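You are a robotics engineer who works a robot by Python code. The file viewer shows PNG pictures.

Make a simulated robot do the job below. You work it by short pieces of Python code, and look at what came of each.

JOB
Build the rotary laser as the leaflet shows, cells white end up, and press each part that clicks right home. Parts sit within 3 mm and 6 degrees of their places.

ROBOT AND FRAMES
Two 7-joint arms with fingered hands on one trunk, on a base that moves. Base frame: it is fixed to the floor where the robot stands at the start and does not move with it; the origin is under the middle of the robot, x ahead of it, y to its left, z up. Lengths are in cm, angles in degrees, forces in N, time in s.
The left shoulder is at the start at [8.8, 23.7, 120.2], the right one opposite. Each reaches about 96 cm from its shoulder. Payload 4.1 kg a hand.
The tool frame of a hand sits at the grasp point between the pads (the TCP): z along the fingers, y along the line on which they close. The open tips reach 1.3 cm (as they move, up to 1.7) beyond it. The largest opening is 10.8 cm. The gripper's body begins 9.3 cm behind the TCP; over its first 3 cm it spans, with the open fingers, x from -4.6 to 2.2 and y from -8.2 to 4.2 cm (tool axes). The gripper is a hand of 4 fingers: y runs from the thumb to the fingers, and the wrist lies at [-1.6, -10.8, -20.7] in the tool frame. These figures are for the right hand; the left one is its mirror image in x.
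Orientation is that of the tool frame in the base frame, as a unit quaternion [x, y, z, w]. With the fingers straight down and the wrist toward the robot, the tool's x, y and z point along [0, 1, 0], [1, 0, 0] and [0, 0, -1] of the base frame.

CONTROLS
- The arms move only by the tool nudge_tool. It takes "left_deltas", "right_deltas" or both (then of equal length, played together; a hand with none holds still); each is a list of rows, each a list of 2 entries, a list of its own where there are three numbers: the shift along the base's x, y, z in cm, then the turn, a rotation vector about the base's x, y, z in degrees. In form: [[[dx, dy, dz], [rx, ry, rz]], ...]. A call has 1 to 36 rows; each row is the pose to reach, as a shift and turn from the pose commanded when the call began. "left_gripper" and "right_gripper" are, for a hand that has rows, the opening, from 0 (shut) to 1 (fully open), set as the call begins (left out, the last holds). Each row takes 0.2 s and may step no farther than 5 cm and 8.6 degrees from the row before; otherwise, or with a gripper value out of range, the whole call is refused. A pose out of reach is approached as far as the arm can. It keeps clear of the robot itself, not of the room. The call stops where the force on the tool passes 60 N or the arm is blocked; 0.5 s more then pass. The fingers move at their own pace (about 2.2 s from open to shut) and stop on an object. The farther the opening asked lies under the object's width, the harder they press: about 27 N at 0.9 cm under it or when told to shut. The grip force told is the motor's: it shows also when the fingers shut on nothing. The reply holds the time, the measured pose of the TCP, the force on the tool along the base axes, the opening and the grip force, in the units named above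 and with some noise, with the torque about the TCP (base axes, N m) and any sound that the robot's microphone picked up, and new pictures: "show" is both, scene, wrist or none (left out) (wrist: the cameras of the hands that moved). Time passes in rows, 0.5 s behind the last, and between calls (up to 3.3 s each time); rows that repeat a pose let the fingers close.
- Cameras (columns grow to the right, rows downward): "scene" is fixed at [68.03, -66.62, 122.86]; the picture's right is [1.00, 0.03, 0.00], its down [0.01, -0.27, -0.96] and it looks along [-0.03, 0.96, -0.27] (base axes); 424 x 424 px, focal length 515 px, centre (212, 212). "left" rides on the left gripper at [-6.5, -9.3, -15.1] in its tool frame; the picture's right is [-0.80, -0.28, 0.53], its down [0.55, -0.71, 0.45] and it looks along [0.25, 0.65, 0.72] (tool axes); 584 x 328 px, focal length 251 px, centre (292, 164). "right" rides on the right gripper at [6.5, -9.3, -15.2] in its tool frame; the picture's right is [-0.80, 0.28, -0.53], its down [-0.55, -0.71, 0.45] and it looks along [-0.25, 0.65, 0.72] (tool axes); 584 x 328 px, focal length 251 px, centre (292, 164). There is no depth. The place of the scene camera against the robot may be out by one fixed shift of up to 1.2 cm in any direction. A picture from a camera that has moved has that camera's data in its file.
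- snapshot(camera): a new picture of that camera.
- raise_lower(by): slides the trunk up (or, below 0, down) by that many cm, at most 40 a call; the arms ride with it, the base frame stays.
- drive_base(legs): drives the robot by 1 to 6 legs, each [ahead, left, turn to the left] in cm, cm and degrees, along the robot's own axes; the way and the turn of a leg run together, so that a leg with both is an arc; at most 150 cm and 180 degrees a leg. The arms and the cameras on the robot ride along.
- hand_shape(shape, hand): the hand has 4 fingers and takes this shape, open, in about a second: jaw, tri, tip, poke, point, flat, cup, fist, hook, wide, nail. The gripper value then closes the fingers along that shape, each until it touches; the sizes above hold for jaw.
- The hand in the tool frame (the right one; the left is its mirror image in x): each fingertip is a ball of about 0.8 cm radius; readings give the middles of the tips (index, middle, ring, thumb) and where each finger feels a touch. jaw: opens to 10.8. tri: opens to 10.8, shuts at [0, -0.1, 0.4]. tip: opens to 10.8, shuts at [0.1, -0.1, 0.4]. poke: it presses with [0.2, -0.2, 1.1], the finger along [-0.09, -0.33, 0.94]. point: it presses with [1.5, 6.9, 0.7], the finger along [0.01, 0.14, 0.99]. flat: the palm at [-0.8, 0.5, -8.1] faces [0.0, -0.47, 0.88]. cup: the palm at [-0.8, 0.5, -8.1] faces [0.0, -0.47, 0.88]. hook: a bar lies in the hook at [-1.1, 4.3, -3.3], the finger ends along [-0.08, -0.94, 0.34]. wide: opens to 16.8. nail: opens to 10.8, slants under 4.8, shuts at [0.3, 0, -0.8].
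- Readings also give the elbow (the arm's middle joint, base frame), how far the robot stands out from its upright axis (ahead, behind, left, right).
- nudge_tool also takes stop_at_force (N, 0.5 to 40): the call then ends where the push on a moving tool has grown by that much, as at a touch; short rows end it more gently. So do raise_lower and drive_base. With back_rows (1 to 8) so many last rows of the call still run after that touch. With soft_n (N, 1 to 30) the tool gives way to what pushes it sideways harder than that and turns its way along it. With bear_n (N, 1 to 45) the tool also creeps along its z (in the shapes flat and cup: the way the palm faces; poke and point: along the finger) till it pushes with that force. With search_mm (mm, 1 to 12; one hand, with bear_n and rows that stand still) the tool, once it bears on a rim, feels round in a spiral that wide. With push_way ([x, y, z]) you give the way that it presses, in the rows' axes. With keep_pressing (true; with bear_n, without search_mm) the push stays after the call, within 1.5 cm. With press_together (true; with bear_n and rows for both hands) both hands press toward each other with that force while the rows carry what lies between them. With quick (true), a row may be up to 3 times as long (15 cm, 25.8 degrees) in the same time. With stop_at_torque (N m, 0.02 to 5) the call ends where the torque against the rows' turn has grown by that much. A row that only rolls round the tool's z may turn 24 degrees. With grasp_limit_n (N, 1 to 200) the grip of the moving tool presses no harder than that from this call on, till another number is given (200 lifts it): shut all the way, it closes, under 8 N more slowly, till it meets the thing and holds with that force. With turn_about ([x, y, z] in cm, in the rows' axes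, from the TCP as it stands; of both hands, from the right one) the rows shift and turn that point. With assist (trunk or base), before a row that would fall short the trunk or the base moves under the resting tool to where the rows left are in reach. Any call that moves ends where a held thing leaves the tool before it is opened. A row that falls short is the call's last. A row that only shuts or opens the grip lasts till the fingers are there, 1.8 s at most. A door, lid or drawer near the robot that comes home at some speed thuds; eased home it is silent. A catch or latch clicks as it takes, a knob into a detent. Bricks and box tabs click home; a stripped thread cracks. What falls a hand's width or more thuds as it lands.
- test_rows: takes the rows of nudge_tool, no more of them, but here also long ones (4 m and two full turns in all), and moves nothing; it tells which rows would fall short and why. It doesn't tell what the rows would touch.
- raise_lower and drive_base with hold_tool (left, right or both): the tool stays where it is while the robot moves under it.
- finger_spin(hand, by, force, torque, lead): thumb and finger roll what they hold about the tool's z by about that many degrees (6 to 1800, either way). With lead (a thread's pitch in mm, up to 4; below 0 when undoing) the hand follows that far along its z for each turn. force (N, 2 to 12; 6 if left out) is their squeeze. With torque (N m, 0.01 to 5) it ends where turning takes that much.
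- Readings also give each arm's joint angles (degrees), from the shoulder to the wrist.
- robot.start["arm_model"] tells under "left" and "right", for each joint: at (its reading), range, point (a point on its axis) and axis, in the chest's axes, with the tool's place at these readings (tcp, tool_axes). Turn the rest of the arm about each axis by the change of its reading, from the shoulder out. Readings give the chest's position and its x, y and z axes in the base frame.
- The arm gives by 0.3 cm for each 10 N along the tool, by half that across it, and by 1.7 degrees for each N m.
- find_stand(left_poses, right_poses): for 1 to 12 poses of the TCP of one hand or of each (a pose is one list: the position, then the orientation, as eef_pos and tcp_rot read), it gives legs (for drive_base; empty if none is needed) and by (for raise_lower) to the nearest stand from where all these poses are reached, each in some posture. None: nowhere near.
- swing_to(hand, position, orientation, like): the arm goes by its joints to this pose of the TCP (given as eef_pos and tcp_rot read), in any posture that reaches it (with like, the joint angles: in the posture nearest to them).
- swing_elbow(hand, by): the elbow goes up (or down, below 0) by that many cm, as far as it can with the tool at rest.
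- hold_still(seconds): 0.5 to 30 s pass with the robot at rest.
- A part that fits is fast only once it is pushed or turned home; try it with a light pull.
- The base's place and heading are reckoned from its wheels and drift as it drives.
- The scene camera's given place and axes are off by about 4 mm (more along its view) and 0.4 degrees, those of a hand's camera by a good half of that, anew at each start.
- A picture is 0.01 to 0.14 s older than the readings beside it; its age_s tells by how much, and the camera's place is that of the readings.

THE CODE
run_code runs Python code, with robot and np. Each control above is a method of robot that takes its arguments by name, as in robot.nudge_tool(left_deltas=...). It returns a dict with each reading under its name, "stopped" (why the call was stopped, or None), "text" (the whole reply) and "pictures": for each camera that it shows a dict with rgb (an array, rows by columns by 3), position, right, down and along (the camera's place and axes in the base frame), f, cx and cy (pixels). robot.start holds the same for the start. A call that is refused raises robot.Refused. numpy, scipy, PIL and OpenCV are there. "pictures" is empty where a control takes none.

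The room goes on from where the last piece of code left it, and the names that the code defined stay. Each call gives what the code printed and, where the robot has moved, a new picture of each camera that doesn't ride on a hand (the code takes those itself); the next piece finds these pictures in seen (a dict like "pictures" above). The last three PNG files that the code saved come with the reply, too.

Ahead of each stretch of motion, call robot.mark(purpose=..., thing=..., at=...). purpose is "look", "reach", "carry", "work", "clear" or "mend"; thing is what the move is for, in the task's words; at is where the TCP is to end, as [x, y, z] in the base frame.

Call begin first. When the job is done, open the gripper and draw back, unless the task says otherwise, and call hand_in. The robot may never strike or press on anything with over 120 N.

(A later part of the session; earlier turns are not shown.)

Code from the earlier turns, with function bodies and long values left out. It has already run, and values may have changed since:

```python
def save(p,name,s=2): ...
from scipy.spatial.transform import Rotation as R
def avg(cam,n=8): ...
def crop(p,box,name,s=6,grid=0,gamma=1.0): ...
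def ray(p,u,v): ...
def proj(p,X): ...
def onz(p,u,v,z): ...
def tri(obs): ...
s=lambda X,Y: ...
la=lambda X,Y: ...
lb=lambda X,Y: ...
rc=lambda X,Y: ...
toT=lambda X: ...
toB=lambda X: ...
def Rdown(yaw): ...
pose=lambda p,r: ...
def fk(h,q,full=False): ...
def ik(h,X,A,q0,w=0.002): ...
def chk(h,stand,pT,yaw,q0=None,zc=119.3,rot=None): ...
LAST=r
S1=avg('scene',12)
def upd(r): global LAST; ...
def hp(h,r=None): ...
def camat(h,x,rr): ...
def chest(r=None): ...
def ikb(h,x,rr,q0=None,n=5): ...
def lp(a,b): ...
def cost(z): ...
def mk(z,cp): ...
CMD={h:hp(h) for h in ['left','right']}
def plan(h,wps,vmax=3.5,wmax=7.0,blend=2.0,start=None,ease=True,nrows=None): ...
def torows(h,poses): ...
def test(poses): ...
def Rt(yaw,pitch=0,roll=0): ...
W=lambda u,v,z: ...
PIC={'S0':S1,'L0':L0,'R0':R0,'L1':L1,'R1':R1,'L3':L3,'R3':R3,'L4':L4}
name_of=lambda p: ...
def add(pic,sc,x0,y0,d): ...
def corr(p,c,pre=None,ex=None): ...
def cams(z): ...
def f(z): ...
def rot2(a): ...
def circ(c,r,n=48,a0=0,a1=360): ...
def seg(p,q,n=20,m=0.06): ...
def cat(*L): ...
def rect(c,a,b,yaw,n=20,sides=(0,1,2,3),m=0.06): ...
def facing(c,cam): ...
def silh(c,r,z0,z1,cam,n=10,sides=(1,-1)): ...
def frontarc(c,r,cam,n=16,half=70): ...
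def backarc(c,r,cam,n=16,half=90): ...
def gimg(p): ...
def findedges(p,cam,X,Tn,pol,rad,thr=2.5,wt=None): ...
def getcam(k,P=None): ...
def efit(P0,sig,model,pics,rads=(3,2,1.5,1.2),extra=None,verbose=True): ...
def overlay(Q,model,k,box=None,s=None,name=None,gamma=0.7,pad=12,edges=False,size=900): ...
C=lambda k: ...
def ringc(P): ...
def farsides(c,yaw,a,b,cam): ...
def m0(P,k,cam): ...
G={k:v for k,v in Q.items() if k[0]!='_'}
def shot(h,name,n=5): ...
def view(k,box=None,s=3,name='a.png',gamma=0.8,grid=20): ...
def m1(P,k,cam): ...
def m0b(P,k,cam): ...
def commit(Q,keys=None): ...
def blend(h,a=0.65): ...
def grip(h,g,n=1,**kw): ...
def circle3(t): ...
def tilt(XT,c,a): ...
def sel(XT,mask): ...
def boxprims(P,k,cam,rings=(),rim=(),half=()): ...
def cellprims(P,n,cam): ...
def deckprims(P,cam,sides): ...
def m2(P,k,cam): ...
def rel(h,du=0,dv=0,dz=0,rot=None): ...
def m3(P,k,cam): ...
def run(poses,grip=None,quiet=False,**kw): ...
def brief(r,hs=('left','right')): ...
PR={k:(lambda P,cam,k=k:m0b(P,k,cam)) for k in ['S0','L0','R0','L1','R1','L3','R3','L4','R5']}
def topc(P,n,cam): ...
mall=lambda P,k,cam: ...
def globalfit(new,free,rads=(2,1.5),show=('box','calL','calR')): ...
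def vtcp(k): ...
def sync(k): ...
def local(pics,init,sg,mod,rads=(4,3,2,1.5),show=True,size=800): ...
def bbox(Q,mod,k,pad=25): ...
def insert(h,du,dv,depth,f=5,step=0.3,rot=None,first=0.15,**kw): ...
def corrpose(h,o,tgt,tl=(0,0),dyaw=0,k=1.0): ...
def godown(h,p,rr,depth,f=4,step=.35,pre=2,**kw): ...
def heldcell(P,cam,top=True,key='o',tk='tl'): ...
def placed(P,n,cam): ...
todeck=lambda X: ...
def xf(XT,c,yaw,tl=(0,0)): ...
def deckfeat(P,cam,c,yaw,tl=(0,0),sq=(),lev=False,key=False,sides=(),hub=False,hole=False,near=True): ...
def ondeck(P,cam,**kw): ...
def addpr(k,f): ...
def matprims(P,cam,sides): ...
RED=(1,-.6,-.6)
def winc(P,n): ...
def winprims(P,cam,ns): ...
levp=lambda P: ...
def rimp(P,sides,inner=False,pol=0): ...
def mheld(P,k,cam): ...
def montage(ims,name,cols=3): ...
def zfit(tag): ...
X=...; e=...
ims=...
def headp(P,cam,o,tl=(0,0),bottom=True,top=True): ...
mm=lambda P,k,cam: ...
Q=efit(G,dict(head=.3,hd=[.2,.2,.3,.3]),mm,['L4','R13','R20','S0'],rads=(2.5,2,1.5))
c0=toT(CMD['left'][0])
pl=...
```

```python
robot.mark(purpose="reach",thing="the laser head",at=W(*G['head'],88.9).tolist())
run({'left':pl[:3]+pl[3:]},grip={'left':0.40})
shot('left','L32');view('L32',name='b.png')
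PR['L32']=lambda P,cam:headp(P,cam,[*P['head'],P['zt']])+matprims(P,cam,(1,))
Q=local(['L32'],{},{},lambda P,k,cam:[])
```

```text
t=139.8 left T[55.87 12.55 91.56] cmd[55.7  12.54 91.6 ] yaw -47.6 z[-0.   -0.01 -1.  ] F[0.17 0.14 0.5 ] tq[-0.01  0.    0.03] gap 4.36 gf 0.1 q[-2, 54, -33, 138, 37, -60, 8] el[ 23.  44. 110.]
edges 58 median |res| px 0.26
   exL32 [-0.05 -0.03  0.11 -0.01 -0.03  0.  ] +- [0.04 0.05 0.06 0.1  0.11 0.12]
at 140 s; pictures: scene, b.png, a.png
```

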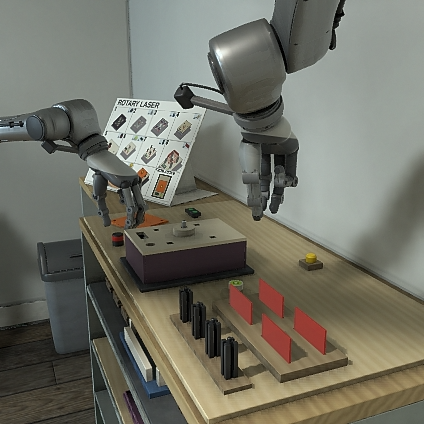

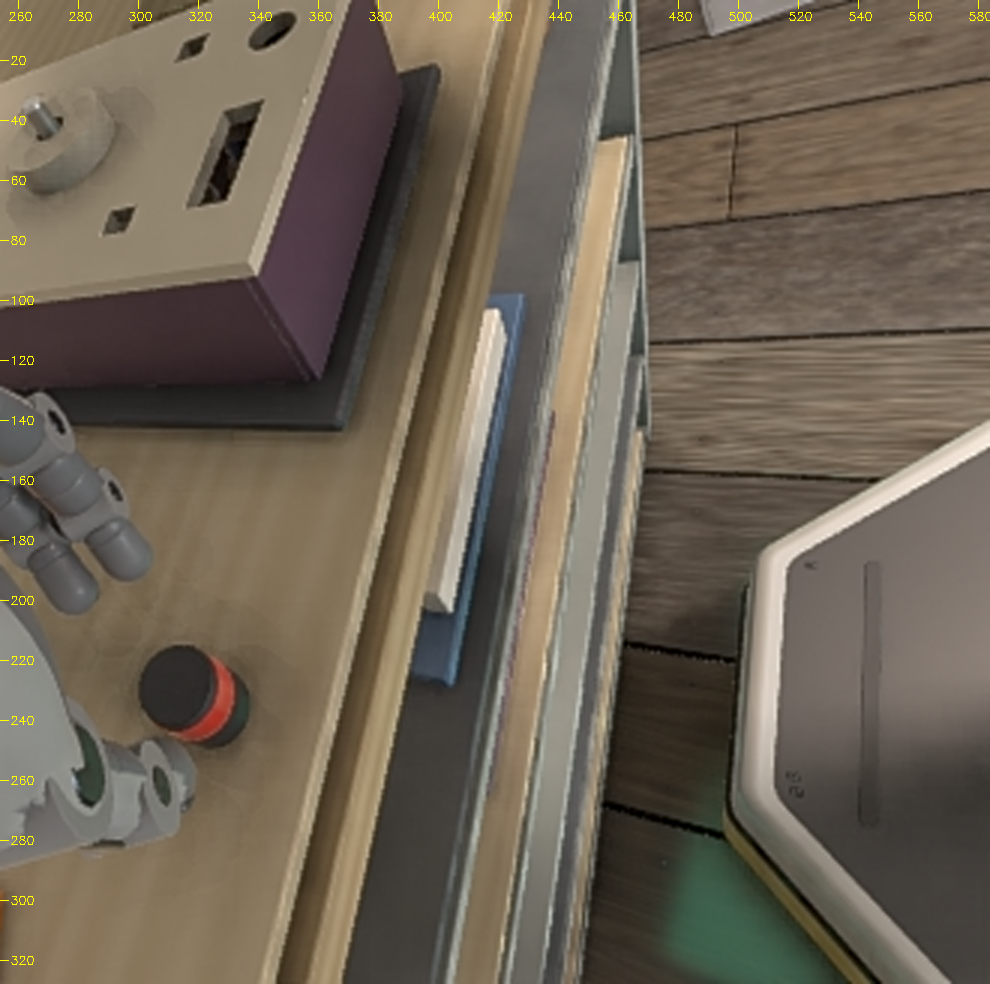

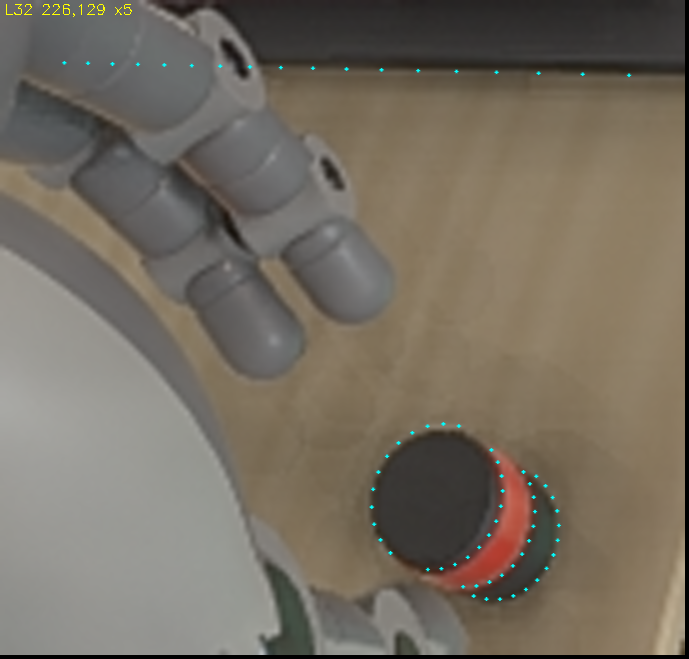

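```python
def sync(k,a=0.7):
    h='left' if k[0]=='L' else 'right';x,rr=vtcp(k);c,cr=CMD[h]
    print('sync',h,toT(x-c),toT(np.degrees((rr*cr.inv()).as_rotvec())));CMD[h]=(c+a*(x-c),R.from_rotvec(0.6*(rr*cr.inv()).as_rotvec())*cr)
def touch(h):
    t=[p for p in (LAST.get(h+'_touch') or []) if p];print(h,'touch',circle3(t) if len(t)==3 else t,LAST[h+'_fingertips']);return t
sync('L32')
run({'left':plan('left',[(W(*G['head'],88.85),Rt(-48))],vmax=1.2)},stop_at_force=5,grip={'left':0.33})
grip('left',0.1,n=2,grasp_limit_n=16)
assert len(touch('left'))==3
robot.mark(purpose="carry",thing="the laser head",at=W(64.34,-4.6,96.7).tolist())
pl=plan('left',[(W(*G['head'],99.3),Rt(-48),3.2),(W(64.34,-4.6,100.5),Rt(-40)),(W(64.34,-4.6,98.3),Rt(-40),1.0)],vmax=4.2,blend=2.2)
run({'left':pl})
shot('left','L33');shot('right','R33');PIC['S33']=avg('scene',8)
view('L33');view('R33',name='b.png');view('S33',box=(150,180,230,240),s=10,name='c.png')
```

```text
sync left [ 0.3  -0.09 -0.03] [-0.45  0.04  0.29]
t=141.4 left T[55.72 12.51 88.79] cmd[55.7  12.54 88.85] yaw -48.3 z[ 0.  0. -1.] F[ 0.02 -0.45 -0.1 ] tq[ 0.03  0.02 -0.04] gap 3.51 gf 0.0 q[-4, 52, -34, 134, 35, -58, 5] el[ 23.  43. 109.]
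t=142.9 left T[55.71 12.5  88.79] cmd[55.7  12.54 88.85] yaw -48.3 z[ 0.  0. -1.] F[ 0.35 -0.92 -1.  ] tq[-0.    0.02  0.  ] gap 1.85 gf 16.0 q[-4, 52, -34, 134, 35, -58, 5] el[ 23.  43. 109.]
  > left_mean force: [0.04, -0.07, -0.04]
  > left_touch: [[-0.66, 1.07, 0.39], [0.69, 1.08, 0.33], -, [-0.05, -1.03, 0.26]]
left touch (array([0.02, 0.13]), np.float64(1.16174407680111)) [[-0.98, 1.44, 0.4], [0.99, 1.5, 0.37], [2.68, -0.68, -6.7], [0.05, -1.55, 0.19]]
t=146.4 left T[64.44 -4.68 98.28] cmd[64.34 -4.6  98.3 ] yaw -40.0 z[-0. -0. -1.] F[ 0.1  -0.26 -0.2 ] tq[-0.02 -0.05 -0.02] gap 1.85 gf 16.4 q[50, 50, -79, 132, 24, -64, 62] el[ 50.  37. 120.]
  > left_touch: [[-0.55, 1.2, 0.4], [0.68, 1.07, 0.39], -, [-0.08, -1.0, 0.23]]
at 146 s; pictures: scene, a.png, b.png, c.png
```

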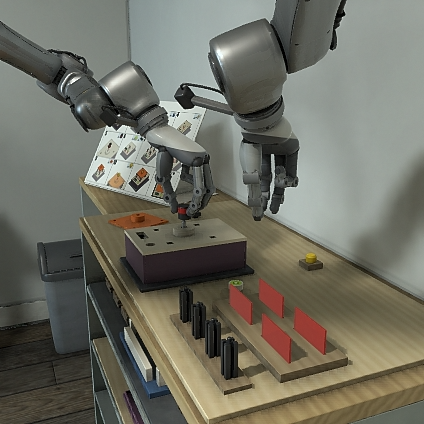

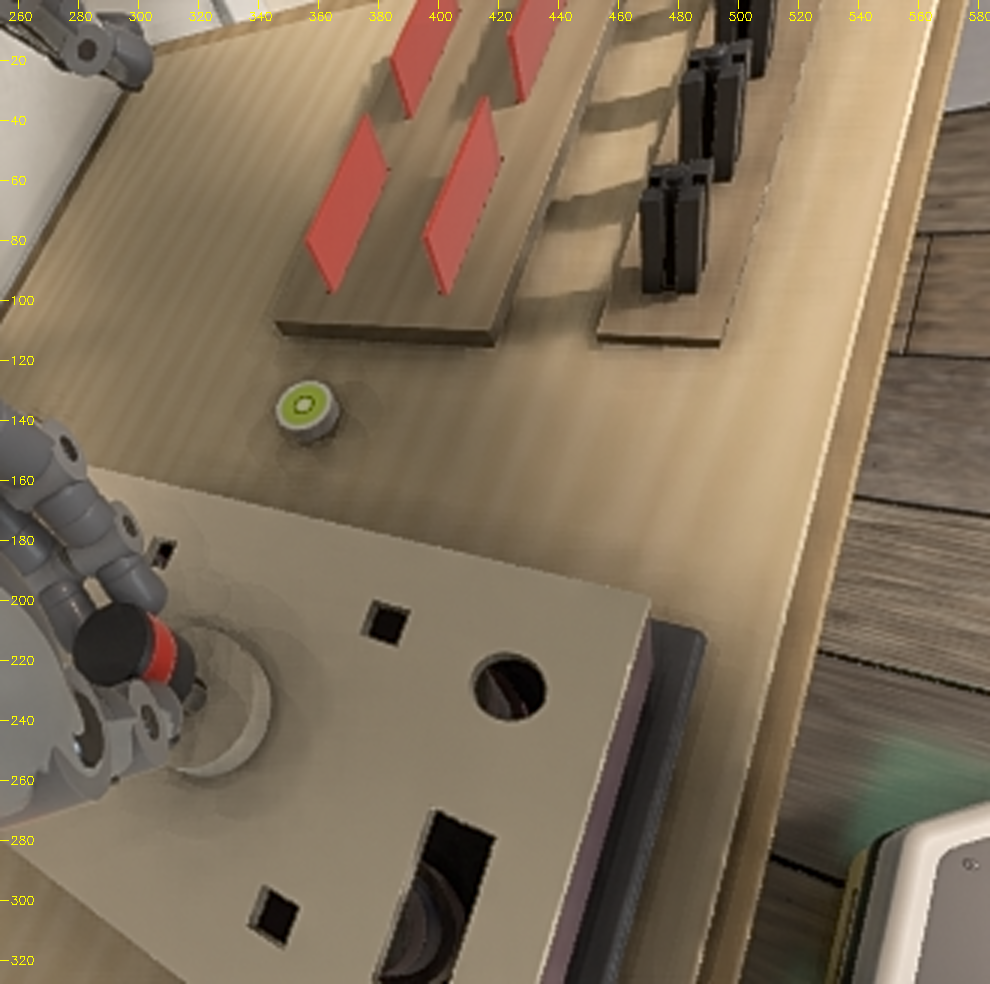

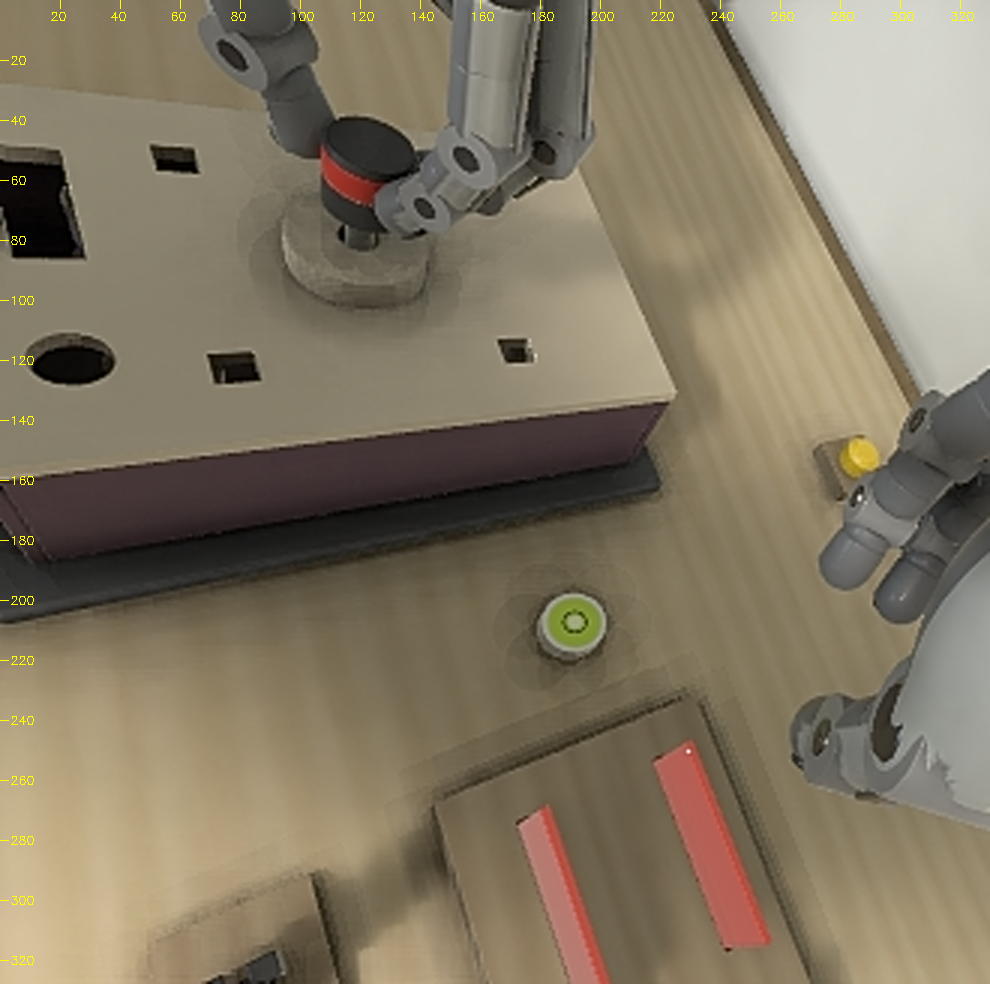

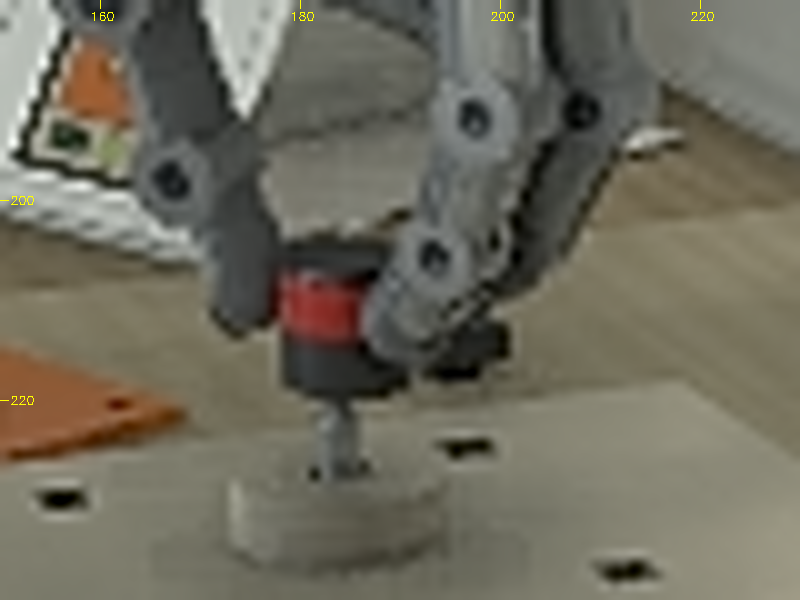

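```python
def fixdeck(P,cam,**kw): d=P['dk0'];return deckfeat(P,cam,d[:3],d[3],**kw)
PR['L33']=lambda P,cam:fixdeck(P,cam,sq=('NR','NL'),lev=True,key=True,sides=(3,1))+levp(P)+winprims(P,cam,(1,2))
PR['R33']=lambda P,cam:fixdeck(P,cam,sq=('NR','NL','FR'),lev=True,key=True,sides=(0,))+levp(P)+winprims(P,cam,(1,2))
def mh(P,k,cam):
    L=headp(P,cam,P['o'],P['tl'])
    if k[0]=='S':L=L[1:]+[('s',tilt(silh(P['o'],P['hd'][0],P['o'][2]+.1,P['o'][2]+.9,cam,5),P['o'],P['tl']),0)]
    return L
Q=local(['L33','R33','S33'],dict(o=[64.4,-4.7,96.15],tl=[0,0]),dict(o=.5,tl=2,dk=[.2,.2,.2,.2],dl=.1,dh=.1),mh,size=620,rads=(3,2,1.5))
print(toT(vtcp('L33')[0]))
```

```text
edges 345 median |res| px 0.12
   o [64.46 -4.72 96.16] +- [0.03 0.03 0.02]
   tl [ 0.67 -0.35] +- [0.71 0.82]
   dk [-7.31  2.06  1.46  4.12] +- [0.02 0.09 0.03 0.18]
   dl [-7.3  -3.4   0.82] +- [0.02 0.02 0.01]
   dh [4.01 1.02] +- [0.01 0.02]
   exL33 [ 0.06 -0.05 -0.01 -0.08 -0.07 -0.09] +- [0.04 0.04 0.03 0.07 0.08 0.07]
   exR33 [ 0.06  0.02  0.05 -0.05  0.06  0.05] +- [0.04 0.05 0.03 0.09 0.08 0.06]
[64.25 -4.75 98.46]
at 146 s; pictures: a.png
```

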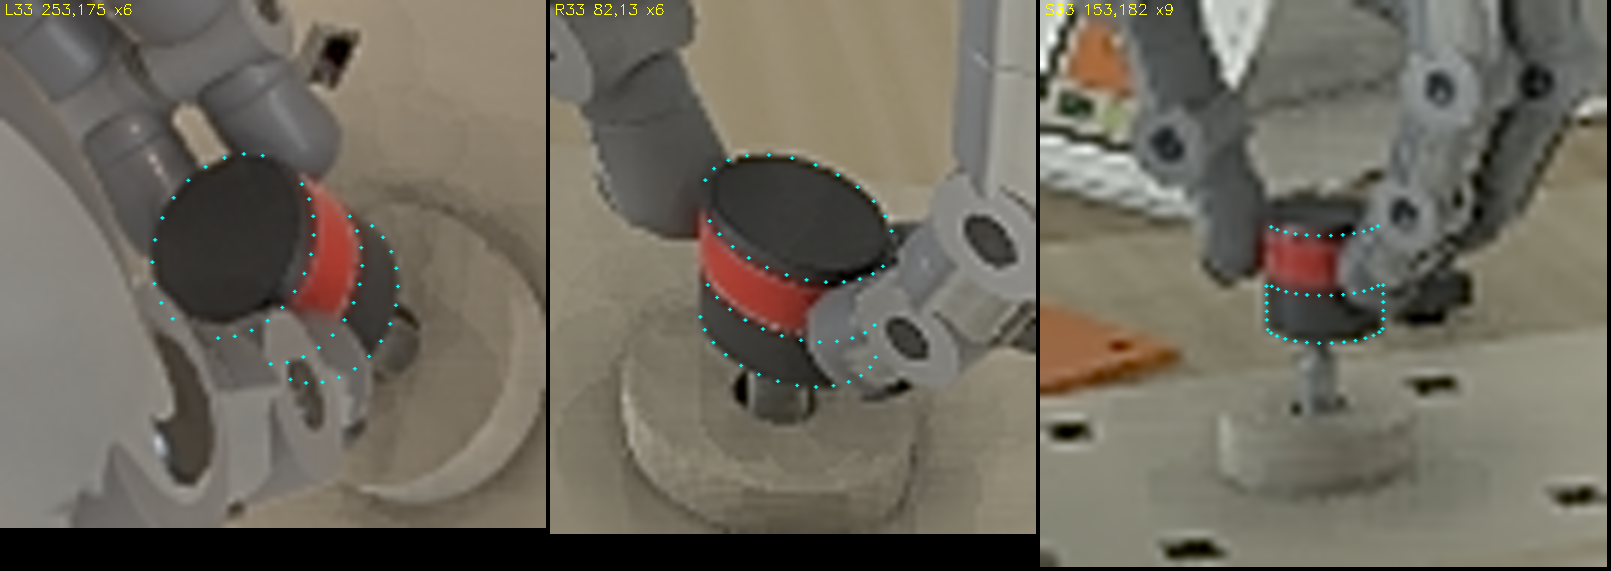

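```python
commit(Q,['dk','dl','dh'])
sync('L33',1.0)
robot.mark(purpose="work",thing="the laser head",at=W(64.3,-4.6,96.8).tolist())
p,rr=corrpose('left',Q['o'],[64.36,-4.6,96.0],Q['tl'],k=0.3)
godown('left',p,rr,2.0,f=7,step=.25)
def lookhead(tag,z):
    shot('left','L'+tag);shot('right','R'+tag);PIC['S'+tag]=avg('scene',8);PR['L'+tag]=PR['L33'];PR['R'+tag]=PR['R33']
    return local(['L'+tag,'R'+tag,'S'+tag],dict(o=[64.36,-4.6,z],tl=[0,0]),dict(o=.5,tl=2),mh,size=620,rads=(3,2,1.5))
Q=lookhead('34',hp('left')[0][2]-2.12)
```

```text
sync left [-0.09 -0.15  0.16] [-0.12  0.03 -0.07]
t=148.8 left T[64.17 -4.64 97.23] cmd[64.17 -4.64 97.23] yaw -40.0 z[-0. -0. -1.] F[-1.12 -0.05 -0.4 ] tq[-0.01  0.    0.02] gap 1.85 gf 16.1 q[49, 50, -80, 131, 23, -64, 61] el[ 49.  37. 120.]
  > left_touch: [[-0.7, 1.17, 0.41], [0.76, 1.03, 0.41], -, [-0.01, -0.97, 0.2]]
  > stopped in row 9 (left hand): the force on the tool changed by as much as was asked; the commanded pose now lies on the row's line, as far along as the tool got
edges 341 median |res| px 0.13
   o [64.37 -4.64 94.97] +- [0.02 0.04 0.02]
   tl [-0.08  1.  ] +- [0.75 1.05]
   exL34 [ 0.04 -0.03 -0.1  -0.02  0.02  0.05] +- [0.04 0.03 0.02 0.07 0.08 0.06]
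   exR34 [ 0.05  0.02  0.07 -0.05  0.06  0.04] +- [0.04 0.05 0.03 0.08 0.08 0.05]
at 149 s; pictures: scene, a.png
```

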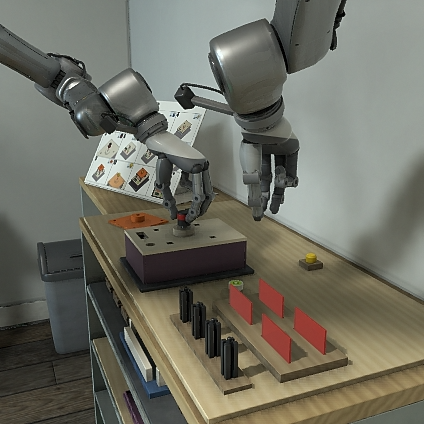

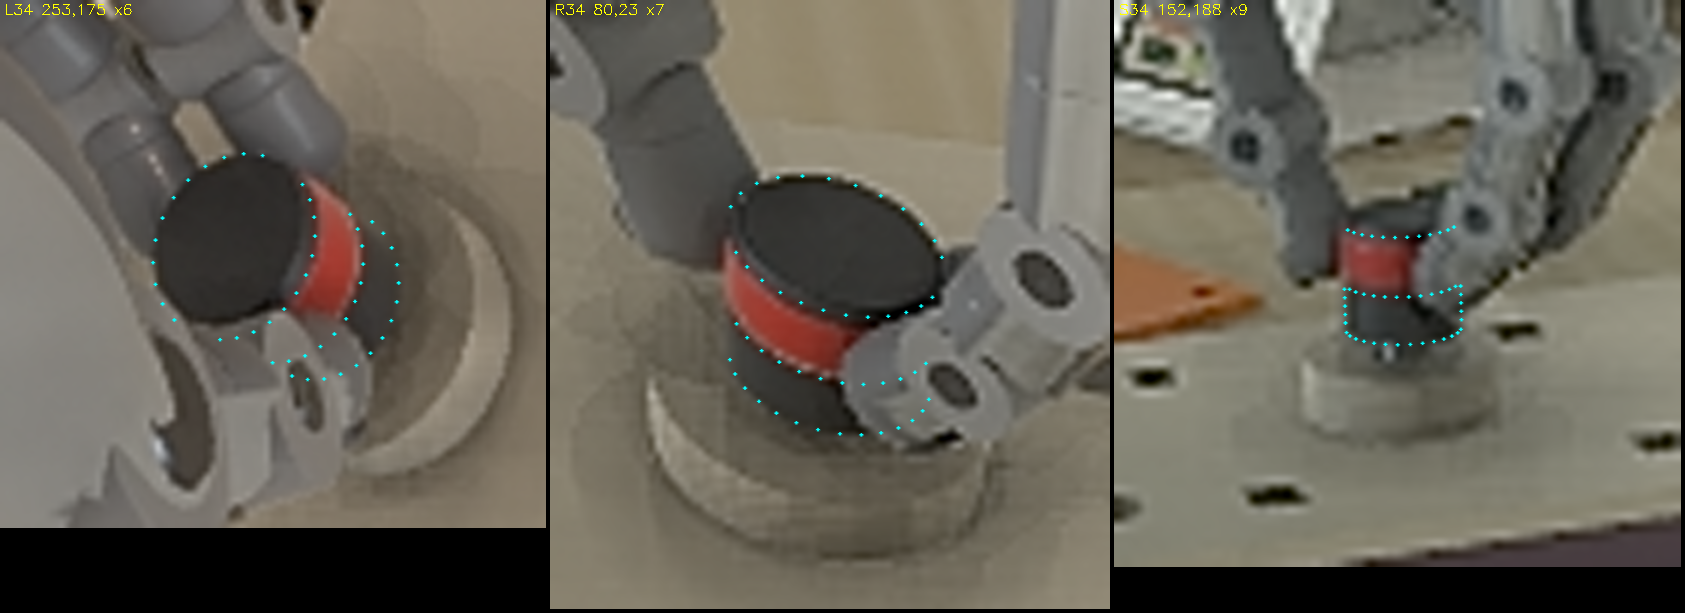

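```python
run({'left':[rel('left',0,0,-z) for z in (.2,.4,.6,.8,1.0,1.0)]},stop_at_force=22,grasp_limit_n=27)
Q=lookhead('35',hp('left')[0][2]-2.1)
```

```text
t=150.5 left T[64.36 -4.42 96.55] cmd[64.17 -4.64 96.23] yaw -40.1 z[ 0. -0. -1.] F[-1.63  1.49 10.7 ] tq[0.03 0.03 0.  ] gap 1.79 gf 21.2 q[48, 49, -80, 130, 22, -63, 61] el[ 49.  37. 119.]
  > left_touch: [[-0.69, 1.14, 0.3], [0.72, 1.09, 0.37], -, [0.01, -1.05, 0.23]]
  > heard: snap
edges 346 median |res| px 0.13
   o [64.38 -4.65 94.49] +- [0.02 0.03 0.02]
   tl [ 0.74 -0.35] +- [0.71 0.91]
   exL35 [ 0.07 -0.07 -0.17 -0.08 -0.05 -0.07] +- [0.03 0.03 0.02 0.07 0.08 0.06]
   exR35 [-0.05 -0.03 -0.06 -0.02 -0.09  0.03] +- [0.04 0.05 0.03 0.08 0.08 0.05]
at 151 s; pictures: scene, a.png
```

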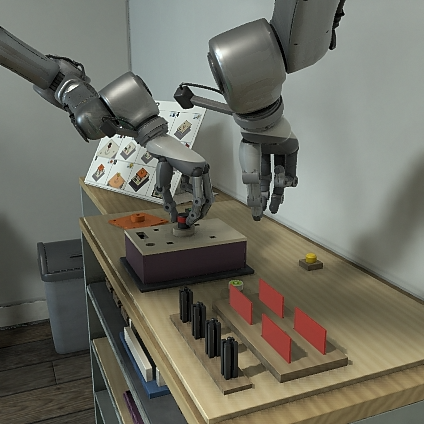

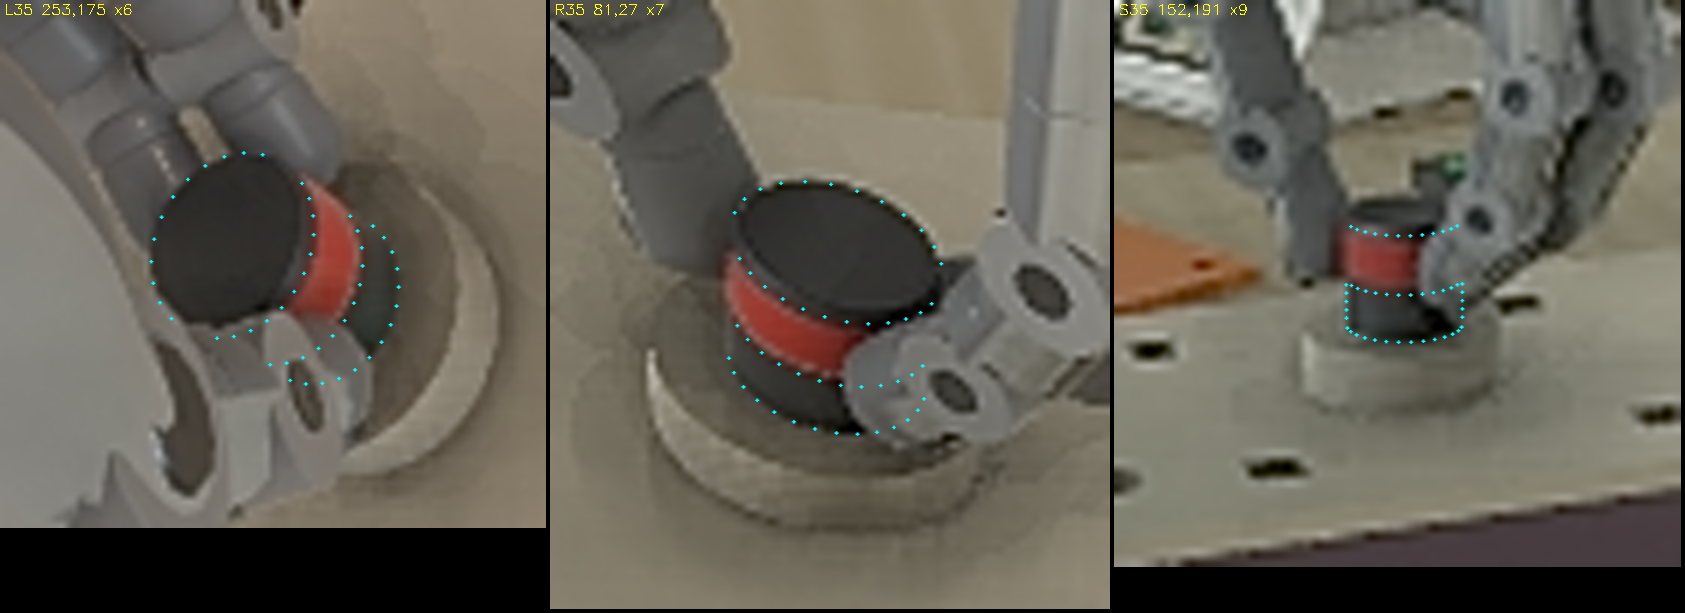

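```python
run({'left':[rel('left',0.05,0.05,z) for z in (.35,.65,.85,.85)]})
shot('right','R36');PR['R36']=PR['R33'];PIC['S36']=avg('scene',8)
Q=local(['R36','S36'],dict(o=[64.38,-4.65,94.5],tl=[0,0]),dict(o=[.02,.02,.5]),mh,show=False,rads=(3,2,1.5))
```

```text
t=151.8 left T[64.41 -4.59 96.85] cmd[64.22 -4.59 97.08] yaw -40.1 z[-0. -0. -1.] F[-0.23  0.21 -2.9 ] tq[0.   0.   0.01] gap 1.68 gf 19.0 q[49, 50, -80, 131, 23, -63, 61] el[ 49.  37. 119.]
  > left_touch: [[-0.72, 1.1, 0.43], [0.6, 1.1, 0.42], -, [-0.02, -0.93, 0.14]]
edges 191 median |res| px 0.13
   o [64.4  -4.65 94.71] +- [0.02 0.02 0.02]
   exR36 [ 0.    0.    0.04 -0.03  0.03  0.02] +- [0.04 0.05 0.03 0.08 0.08 0.05]
at 152 s; pictures: scene
```

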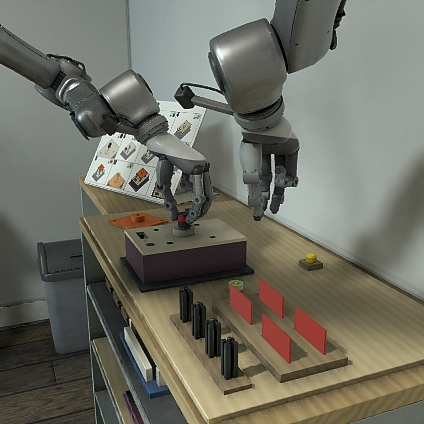

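```python
run({'left':[rel('left',0.03,0,-z) for z in (.3,.6,.8,.8)]})
robot.mark(purpose="clear",thing="the laser head",at=W(64.3,-4.6,99.5).tolist())
run({'left':[rel('left',0,0,.25)]*3},grip={'left':0.31})
shot('right','R37');PR['R37']=PR['R33'];PIC['S37']=avg('scene',8)
Q=local(['R37','S37'],dict(o=[64.38,-4.65,94.5],tl=[0,0]),dict(o=[.05,.05,.5]),mh,show=False,rads=(3,2,1.5))
GRN=(-1,1.2,-.3)
def keyp(P,cam,o,yw,tl=(0,0),sides=None):
    a,b_,H,d,rb=P['kd'];cl=rot2(-yw)@(toT(cam['position'])-np.array(o,float));L=[]
    for s_ in (1,-1):L.append(('kb',xf(circ([0,s_*d,0],rb,12),o,yw,tl),1,GRN))
    for i,far in enumerate([cl[0]<a/2,cl[1]<b_/2,cl[0]>-a/2,cl[1]>-b_/2]):
        if sides is None or i in sides:L.append(('ke',xf(rect([0,0,0 if far else -H],a,b_,0,12 if i%2==0 else 5,(i,),m=.12),o,yw,tl),-1))
    return L
G.update(key=np.array([77.4,26.15,88.14]),kyw=0.,kd=np.array([2.,5.,.8,1.27,.55]))
mm=lambda P,k,cam:keyp(P,cam,P['key'],P['kyw'])
Q=efit(G,dict(key=.3,kyw=3,kd=.2),mm,['L3','L1','R20','S0'],rads=(2,1.5));commit(Q,['key','kyw','kd'])
montage([overlay(Q,mm,k,size=450) for k in ['L3','L1','R20','S0']],'b.png',4)
```

```text
t=153.2 left T[64.29 -4.61 96.56] cmd[64.25 -4.59 96.28] yaw -40.0 z[ 0. -0. -1.] F[-3.02  1.57  9.7 ] tq[ 0.02  0.01 -0.01] gap 1.78 gf 22.7 q[48, 49, -80, 130, 22, -63, 61] el[ 49.  37. 119.]
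  > left_touch: [[-0.67, 1.09, 0.34], [0.7, 0.95, 0.31], -, [-0.07, -1.08, 0.19]]
t=154.3 left T[64.44 -4.5  96.36] cmd[64.25 -4.59 96.53] yaw -40.3 z[-0. -0. -1.] F[-0.62  0.82 -0.6 ] tq[0.01 0.01 0.01] gap 3.35 gf 0.0 q[48, 49, -80, 130, 22, -63, 61] el[ 49.  37. 119.]
  > left_mean force: [-0.46, -0.13, 1.33]
edges 204 median |res| px 0.13
   o [64.39 -4.66 94.53] +- [0.02 0.03 0.03]
   exR37 [ 0.01  0.01  0.04 -0.04  0.01  0.04] +- [0.04 0.05 0.03 0.08 0.08 0.05]
edges 221 median |res| px 0.24
   key [77.5  26.2  88.07] +- [0.02 0.02 0.03]
   kyw 0.85 +- 0.7
   kd [2.01 4.88 1.07 1.3  0.75] +- [0.05 0.05 0.05 0.02 0.02]
at 154 s; pictures: scene, b.png
```

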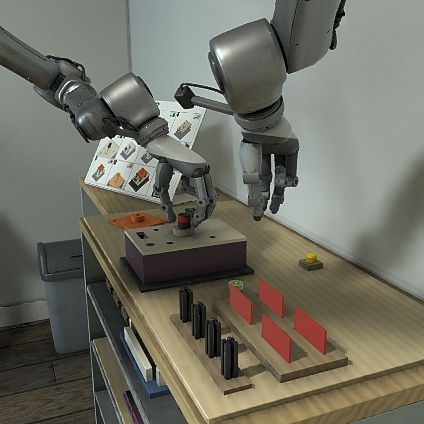

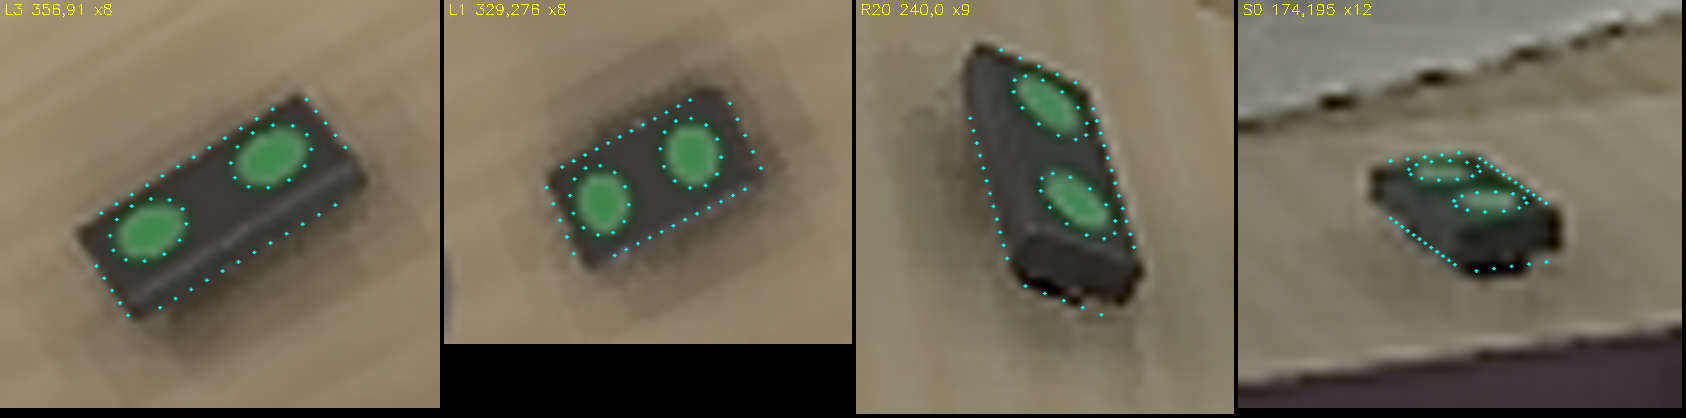

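```python
def keyp(P,cam,o,yw,tl=(0,0),sides=None):
    a,b_,H,d,rb=P['kd'];cl=rot2(-yw)@(toT(cam['position'])-np.array(o,float));L=[]
    for s_ in (1,-1):L.append(('kb',xf(circ([0,s_*d,0.03],rb,12),o,yw,tl),1,(0,1,0)))
    for i,far in enumerate([cl[0]<a/2,cl[1]<b_/2,cl[0]>-a/2,cl[1]>-b_/2]):
        if sides is None or i in sides:L.append(('ke',xf(rect([0,0,0 if far else -H],a,b_,0,12 if i%2==0 else 5,(i,),m=.12),o,yw,tl),-1))
    return L
G['kd']=np.array([2.,5.,.8,1.28,.6])
Q=efit(G,dict(key=.3,kyw=3,kd=[.1,.1,.02,.1,.1]),mm,['L3','L1','R20','S0'],rads=(1.5,1.2));commit(Q,['key','kyw','kd'])
CMD['left']=hp('left');c0=toT(CMD['left'][0]);sync('R37')
robot.mark(purpose="reach",thing="the keypad and the bubble level",at=W(*G['lev'],88.55).tolist())
pl=plan('left',[(W(c0[0],c0[1],100),Rt(-40),2),(W(G['key'][0]-.3,G['key'][1]-.8,96),Rt(0)),(W(*G['key'][:2],91),Rt(0),1.7)],vmax=4.6,blend=2.2)
pr=[CMD['right']]*2+plan('right',[(W(G['lev'][0],G['lev'][1]-.3,96),Rt(22)),(W(*G['lev'],91),Rt(20),1.7)],vmax=2.0,blend=2.2)
test({'left':pl,'right':pr})
run({'left':pl,'right':pr},grip={'right':0.32})
shot('left','L38');shot('right','R38');view('L38');view('R38',name='b.png')
```

```text
edges 206 median |res| px 0.16
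   key [77.44 26.19 88.07] +- [0.02 0.02 0.02]
   kyw 1.27 +- 0.71
   kd [2.11 4.94 0.8  1.28 0.61] +- [0.05 0.05 0.02 0.02 0.02]
sync right [ 0.16  0.03 -0.37] [ 0.29 -0.22  0.01]
15 rows: every row is in reach
left fingertips at the last pose, as now bent (base frame): [[62.5, 55.5, 90.6], [61.6, 57.3, 90.6], [58.3, 57.6, 97.6], [57.6, 54.6, 90.8]]
right fingertips at the last pose, as now bent (base frame): [[70.7, 13.8, 90.5], [72.0, 12.5, 90.4], [71.1, 9.2, 96.9], [68.2, 10.0, 90.6]]
t=158.4 left T[77.45 26.12 91.12] cmd[77.44 26.19 91.  ] yaw 0.1 z[ 0.01  0.   -1.  ] F[0.45 0.02 0.6 ] tq[-0.   -0.01 -0.03] gap 3.44 gf 0.0 q[37, 68, -68, 107, 24, -46, 74] el[ 40.  46. 124.]
t=158.4 right T[ 68.59 -17.45  90.8 ] cmd[ 68.62 -17.78  91.  ] yaw 19.9 z[ 0.  0. -1.] F[ 0.16 -0.62 -0.6 ] tq[0.01 0.01 0.02] gap 3.39 gf 0.2 q[62, 46, -81, 110, -148, 60, -108] el[ 54. -54. 125.]
at 158 s; pictures: scene, a.png, b.png
```

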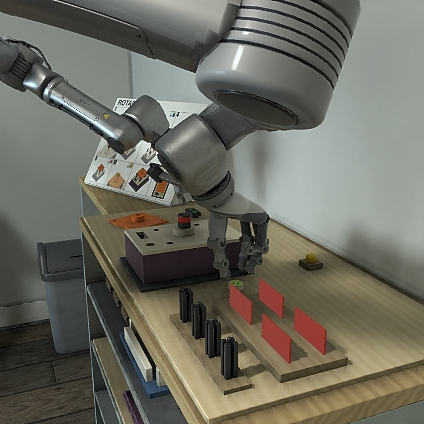

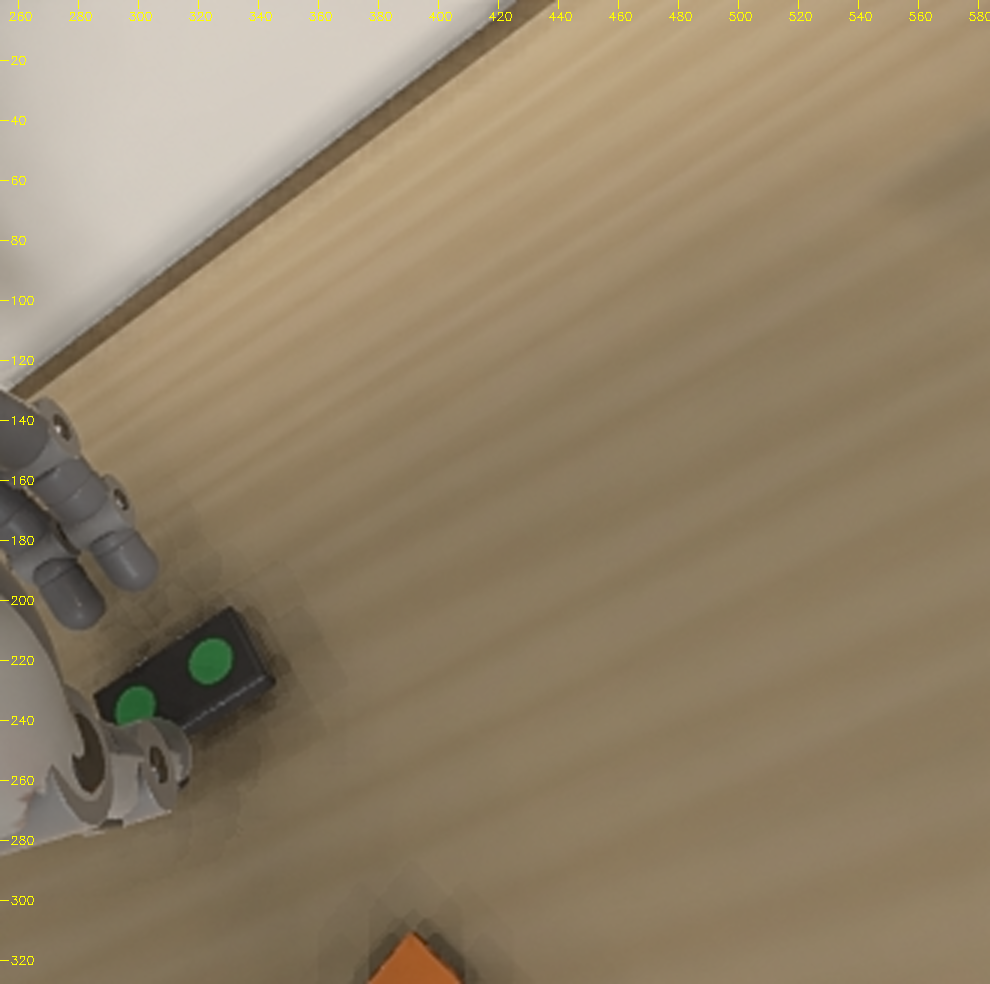

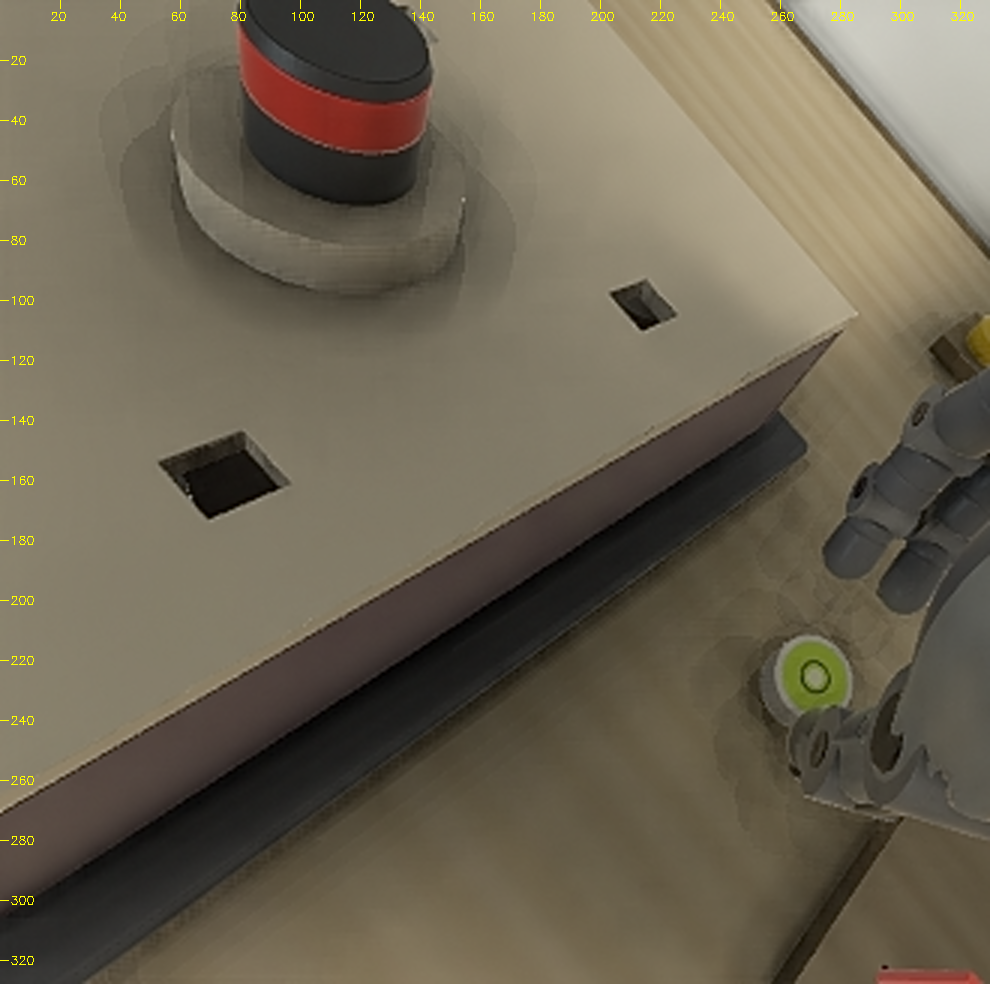

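```python
def levtop(P,cam,o,tl=(0,0),body=True):
    o=np.array(o,float);r1,r2,r3,H=P['lv']
    L=[('l1',tilt(circ(o,r1,12),o,tl),1),('l2',tilt(circ(o,r2,12),o,tl),-1),('l3',tilt(backarc(o-[0,0,.04],r3,cam,12,70),o,tl),1)]
    return L
G.update(lv=np.array([.36,.48,1.2,.8]))
PR['R38']=lambda P,cam:fixdeck(P,cam,sq=('NR','FR'),sides=(0,))+[('lo',xf(rect([0,0,-.62],19,13,0,18,(3,)),P['dk0'][:3],0),1)]+levp(P)
PR['L38']=lambda P,cam:keyp(P,cam,P['key'],P['kyw'],sides=(0,1,3))
Q=local(['R38','L38'],{},dict(kyw=1,kd=[.05,.05,.02,.05,.05]),lambda P,k,cam:[],show=False);commit(Q,['kyw','kd'])
mm=lambda P,k,cam:levtop(P,cam,[*P['lev'],P['ldim'][1]])
Q=efit(G,dict(lev=.1,ldim=[1e-3,.2],lv=.1),mm,['R38','R33','L27','R5','L33'],rads=(1.5,1.2));commit(Q,['lev','ldim','lv'])
montage([overlay(Q,mm,k,size=450) for k in ['R38','L27','R5']]+[overlay(G,mall,'L38',size=450)],'b.png',4)
print(toT(vtcp('R38')[0]),toT(vtcp('L38')[0]))
```

```text
edges 105 median |res| px 0.13
   kyw 1.29 +- 0.56
   kd [2.14 4.93 0.8  1.28 0.63] +- [0.04 0.04 0.02 0.02 0.01]
   exR38 [-0.03 -0.13 -0.03 -0.04 -0.01  0.06] +- [0.04 0.03 0.02 0.08 0.1  0.07]
   exL38 [-0.01 -0.07  0.03  0.04 -0.01  0.  ] +- [0.04 0.05 0.09 0.11 0.11 0.12]
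edges 180 median |res| px 0.17
   lev [ 68.65 -17.76] +- [0.01 0.01]
   ldim [ 0.95 88.12] +- [0.   0.02]
   lv [0.33 0.48 1.2  0.8 ] +- [0.01 0.01 0.01 0.1 ]
[ 68.75 -17.64  90.8 ] [77.46 26.05 91.04]
at 158 s; pictures: b.png
```

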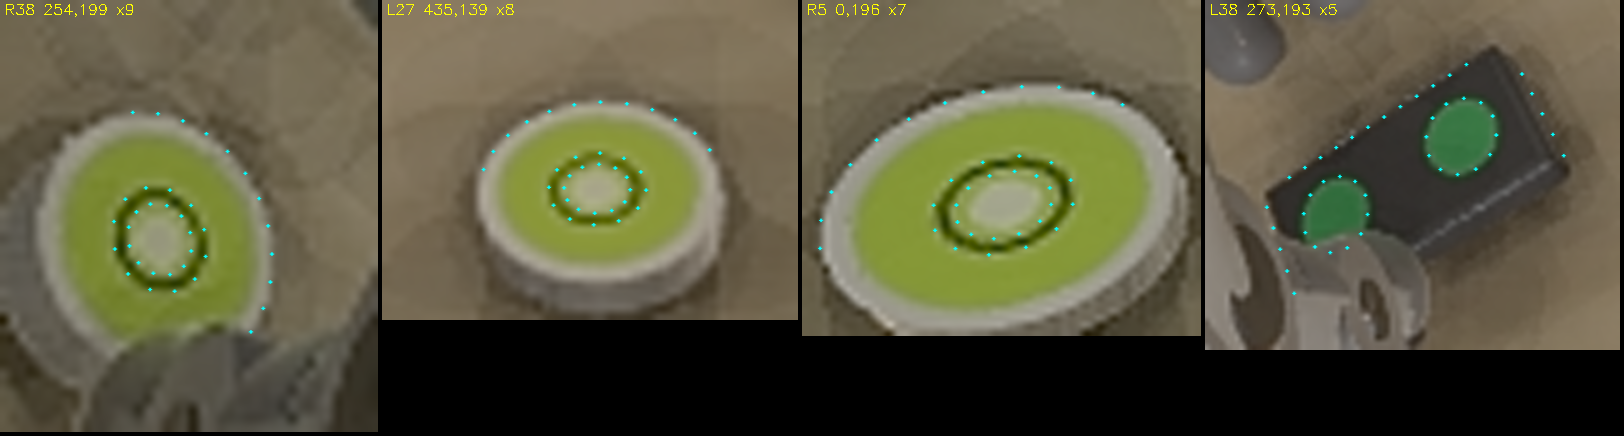

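```python
sync('R38',.8);sync('L38',.8)
run({'right':plan('right',[(W(*G['lev'],88.52),Rt(20))],vmax=1.0),'left':plan('left',[(W(*G['key'][:2],88.47),Rt(1.0))],vmax=1.0)},stop_at_force=4)
shot('left','L39');shot('right','R39');PR['L39']=PR['L38'];PR['R39']=lambda P,cam:PR['R38'](P,cam)[:-1]+levtop(P,cam,[*P['lev'],P['ldim'][1]])
Q=local(['R39','L39'],{},{},lambda P,k,cam:[],show=False);print(toT(vtcp('R39')[0]),toT(vtcp('L39')[0]))
```

```text
sync right [ 0.13  0.13 -0.2 ] [ 0.13 -0.17 -0.02]
sync left [ 0.02 -0.13  0.04] [ 0.15 -0.24  0.06]
t=160.1 right T[ 68.53 -17.74  88.58] cmd[ 68.65 -17.76  88.52] yaw 19.9 z[-0.  0. -1.] F[ 0.96 -0.54  0.  ] tq[-0.01 -0.01 -0.03] gap 3.39 gf 0.1 q[60, 45, -82, 108, -150, 59, -108] el[ 54. -54. 123.]
t=160.1 left T[77.24 26.29 88.54] cmd[77.44 26.19 88.47] yaw 1.2 z[-0. -0. -1.] F[ 0.81 -0.14 -0.2 ] tq[-0.02 -0.04  0.01] gap 3.44 gf 0.0 q[34, 66, -68, 104, 22, -46, 74] el[ 40.  46. 121.]
edges 114 median |res| px 0.13
   exR39 [ 0.08 -0.15  0.03  0.05  0.    0.01] +- [0.03 0.02 0.02 0.07 0.1  0.07]
   exL39 [-0.15 -0.07  0.02  0.04 -0.07  0.01] +- [0.04 0.04 0.09 0.11 0.11 0.12]
[ 68.66 -17.82  88.51] [77.36 26.18 88.57]
at 160 s; pictures: scene
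```

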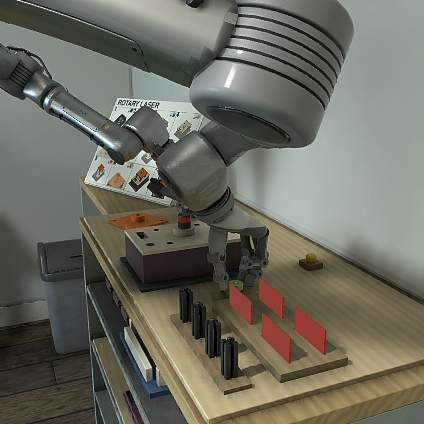

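```python
run({'right':[rel('right',0,.03,0)]*6,'left':[rel('left',.08,0,-.1)]*6},grip={'right':0.05,'left':0.05},grasp_limit_n=7)
touch('right');touch('left')
shot('left','L40');shot('right','R40')
montage([view('L40',box=(254,170,354,270),s=8),view('R40',box=(230,170,330,270),s=8)],'a.png')
```

```text
t=161.7 right T[ 68.46 -17.73  88.54] cmd[ 68.65 -17.73  88.52] yaw 19.9 z[-0.  0. -1.] F[ 0.04  0.09 -0.4 ] tq[-0.04 -0.01  0.01] gap 1.73 gf 6.3 q[60, 45, -82, 108, -150, 59, -108] el[ 54. -53. 123.]
t=161.7 left T[77.26 26.21 88.32] cmd[77.52 26.19 88.37] yaw 1.2 z[-0.  0. -1.] F[-0.25  0.66  0.9 ] tq[-0.01 -0.02 -0.05] gap 2.1 gf 6.7 q[34, 66, -68, 103, 22, -46, 74] el[ 40.  46. 121.]
  > left_mean force: [0.03, -0.09, 0.26]
  > left_touch: [[-0.94, 1.19, 0.34], [0.92, 1.15, 0.4], -, [0.09, -1.24, 0.31]]
  > right_mean force: [0.03, -0.39, 0.5]
  > right_touch: [[0.73, 1.16, 0.4], [-0.56, 1.13, 0.39], -, [0.01, -1.13, 0.36]]
right touch (array([0.11, 0.1 ]), np.float64(1.2309614126251318)) [[0.89, 1.73, 0.44], [-0.85, 1.62, 0.42], [-2.7, -0.66, -6.76], [0.02, -1.7, 0.3]]
left touch (array([-0.03,  0.14]), np.float64(1.3869170596012095)) [[-0.9, 1.81, 0.4], [0.95, 1.71, 0.33], [2.78, -0.7, -6.8], [0.12, -1.93, 0.31]]
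at 162 s; pictures: scene, a.png
```

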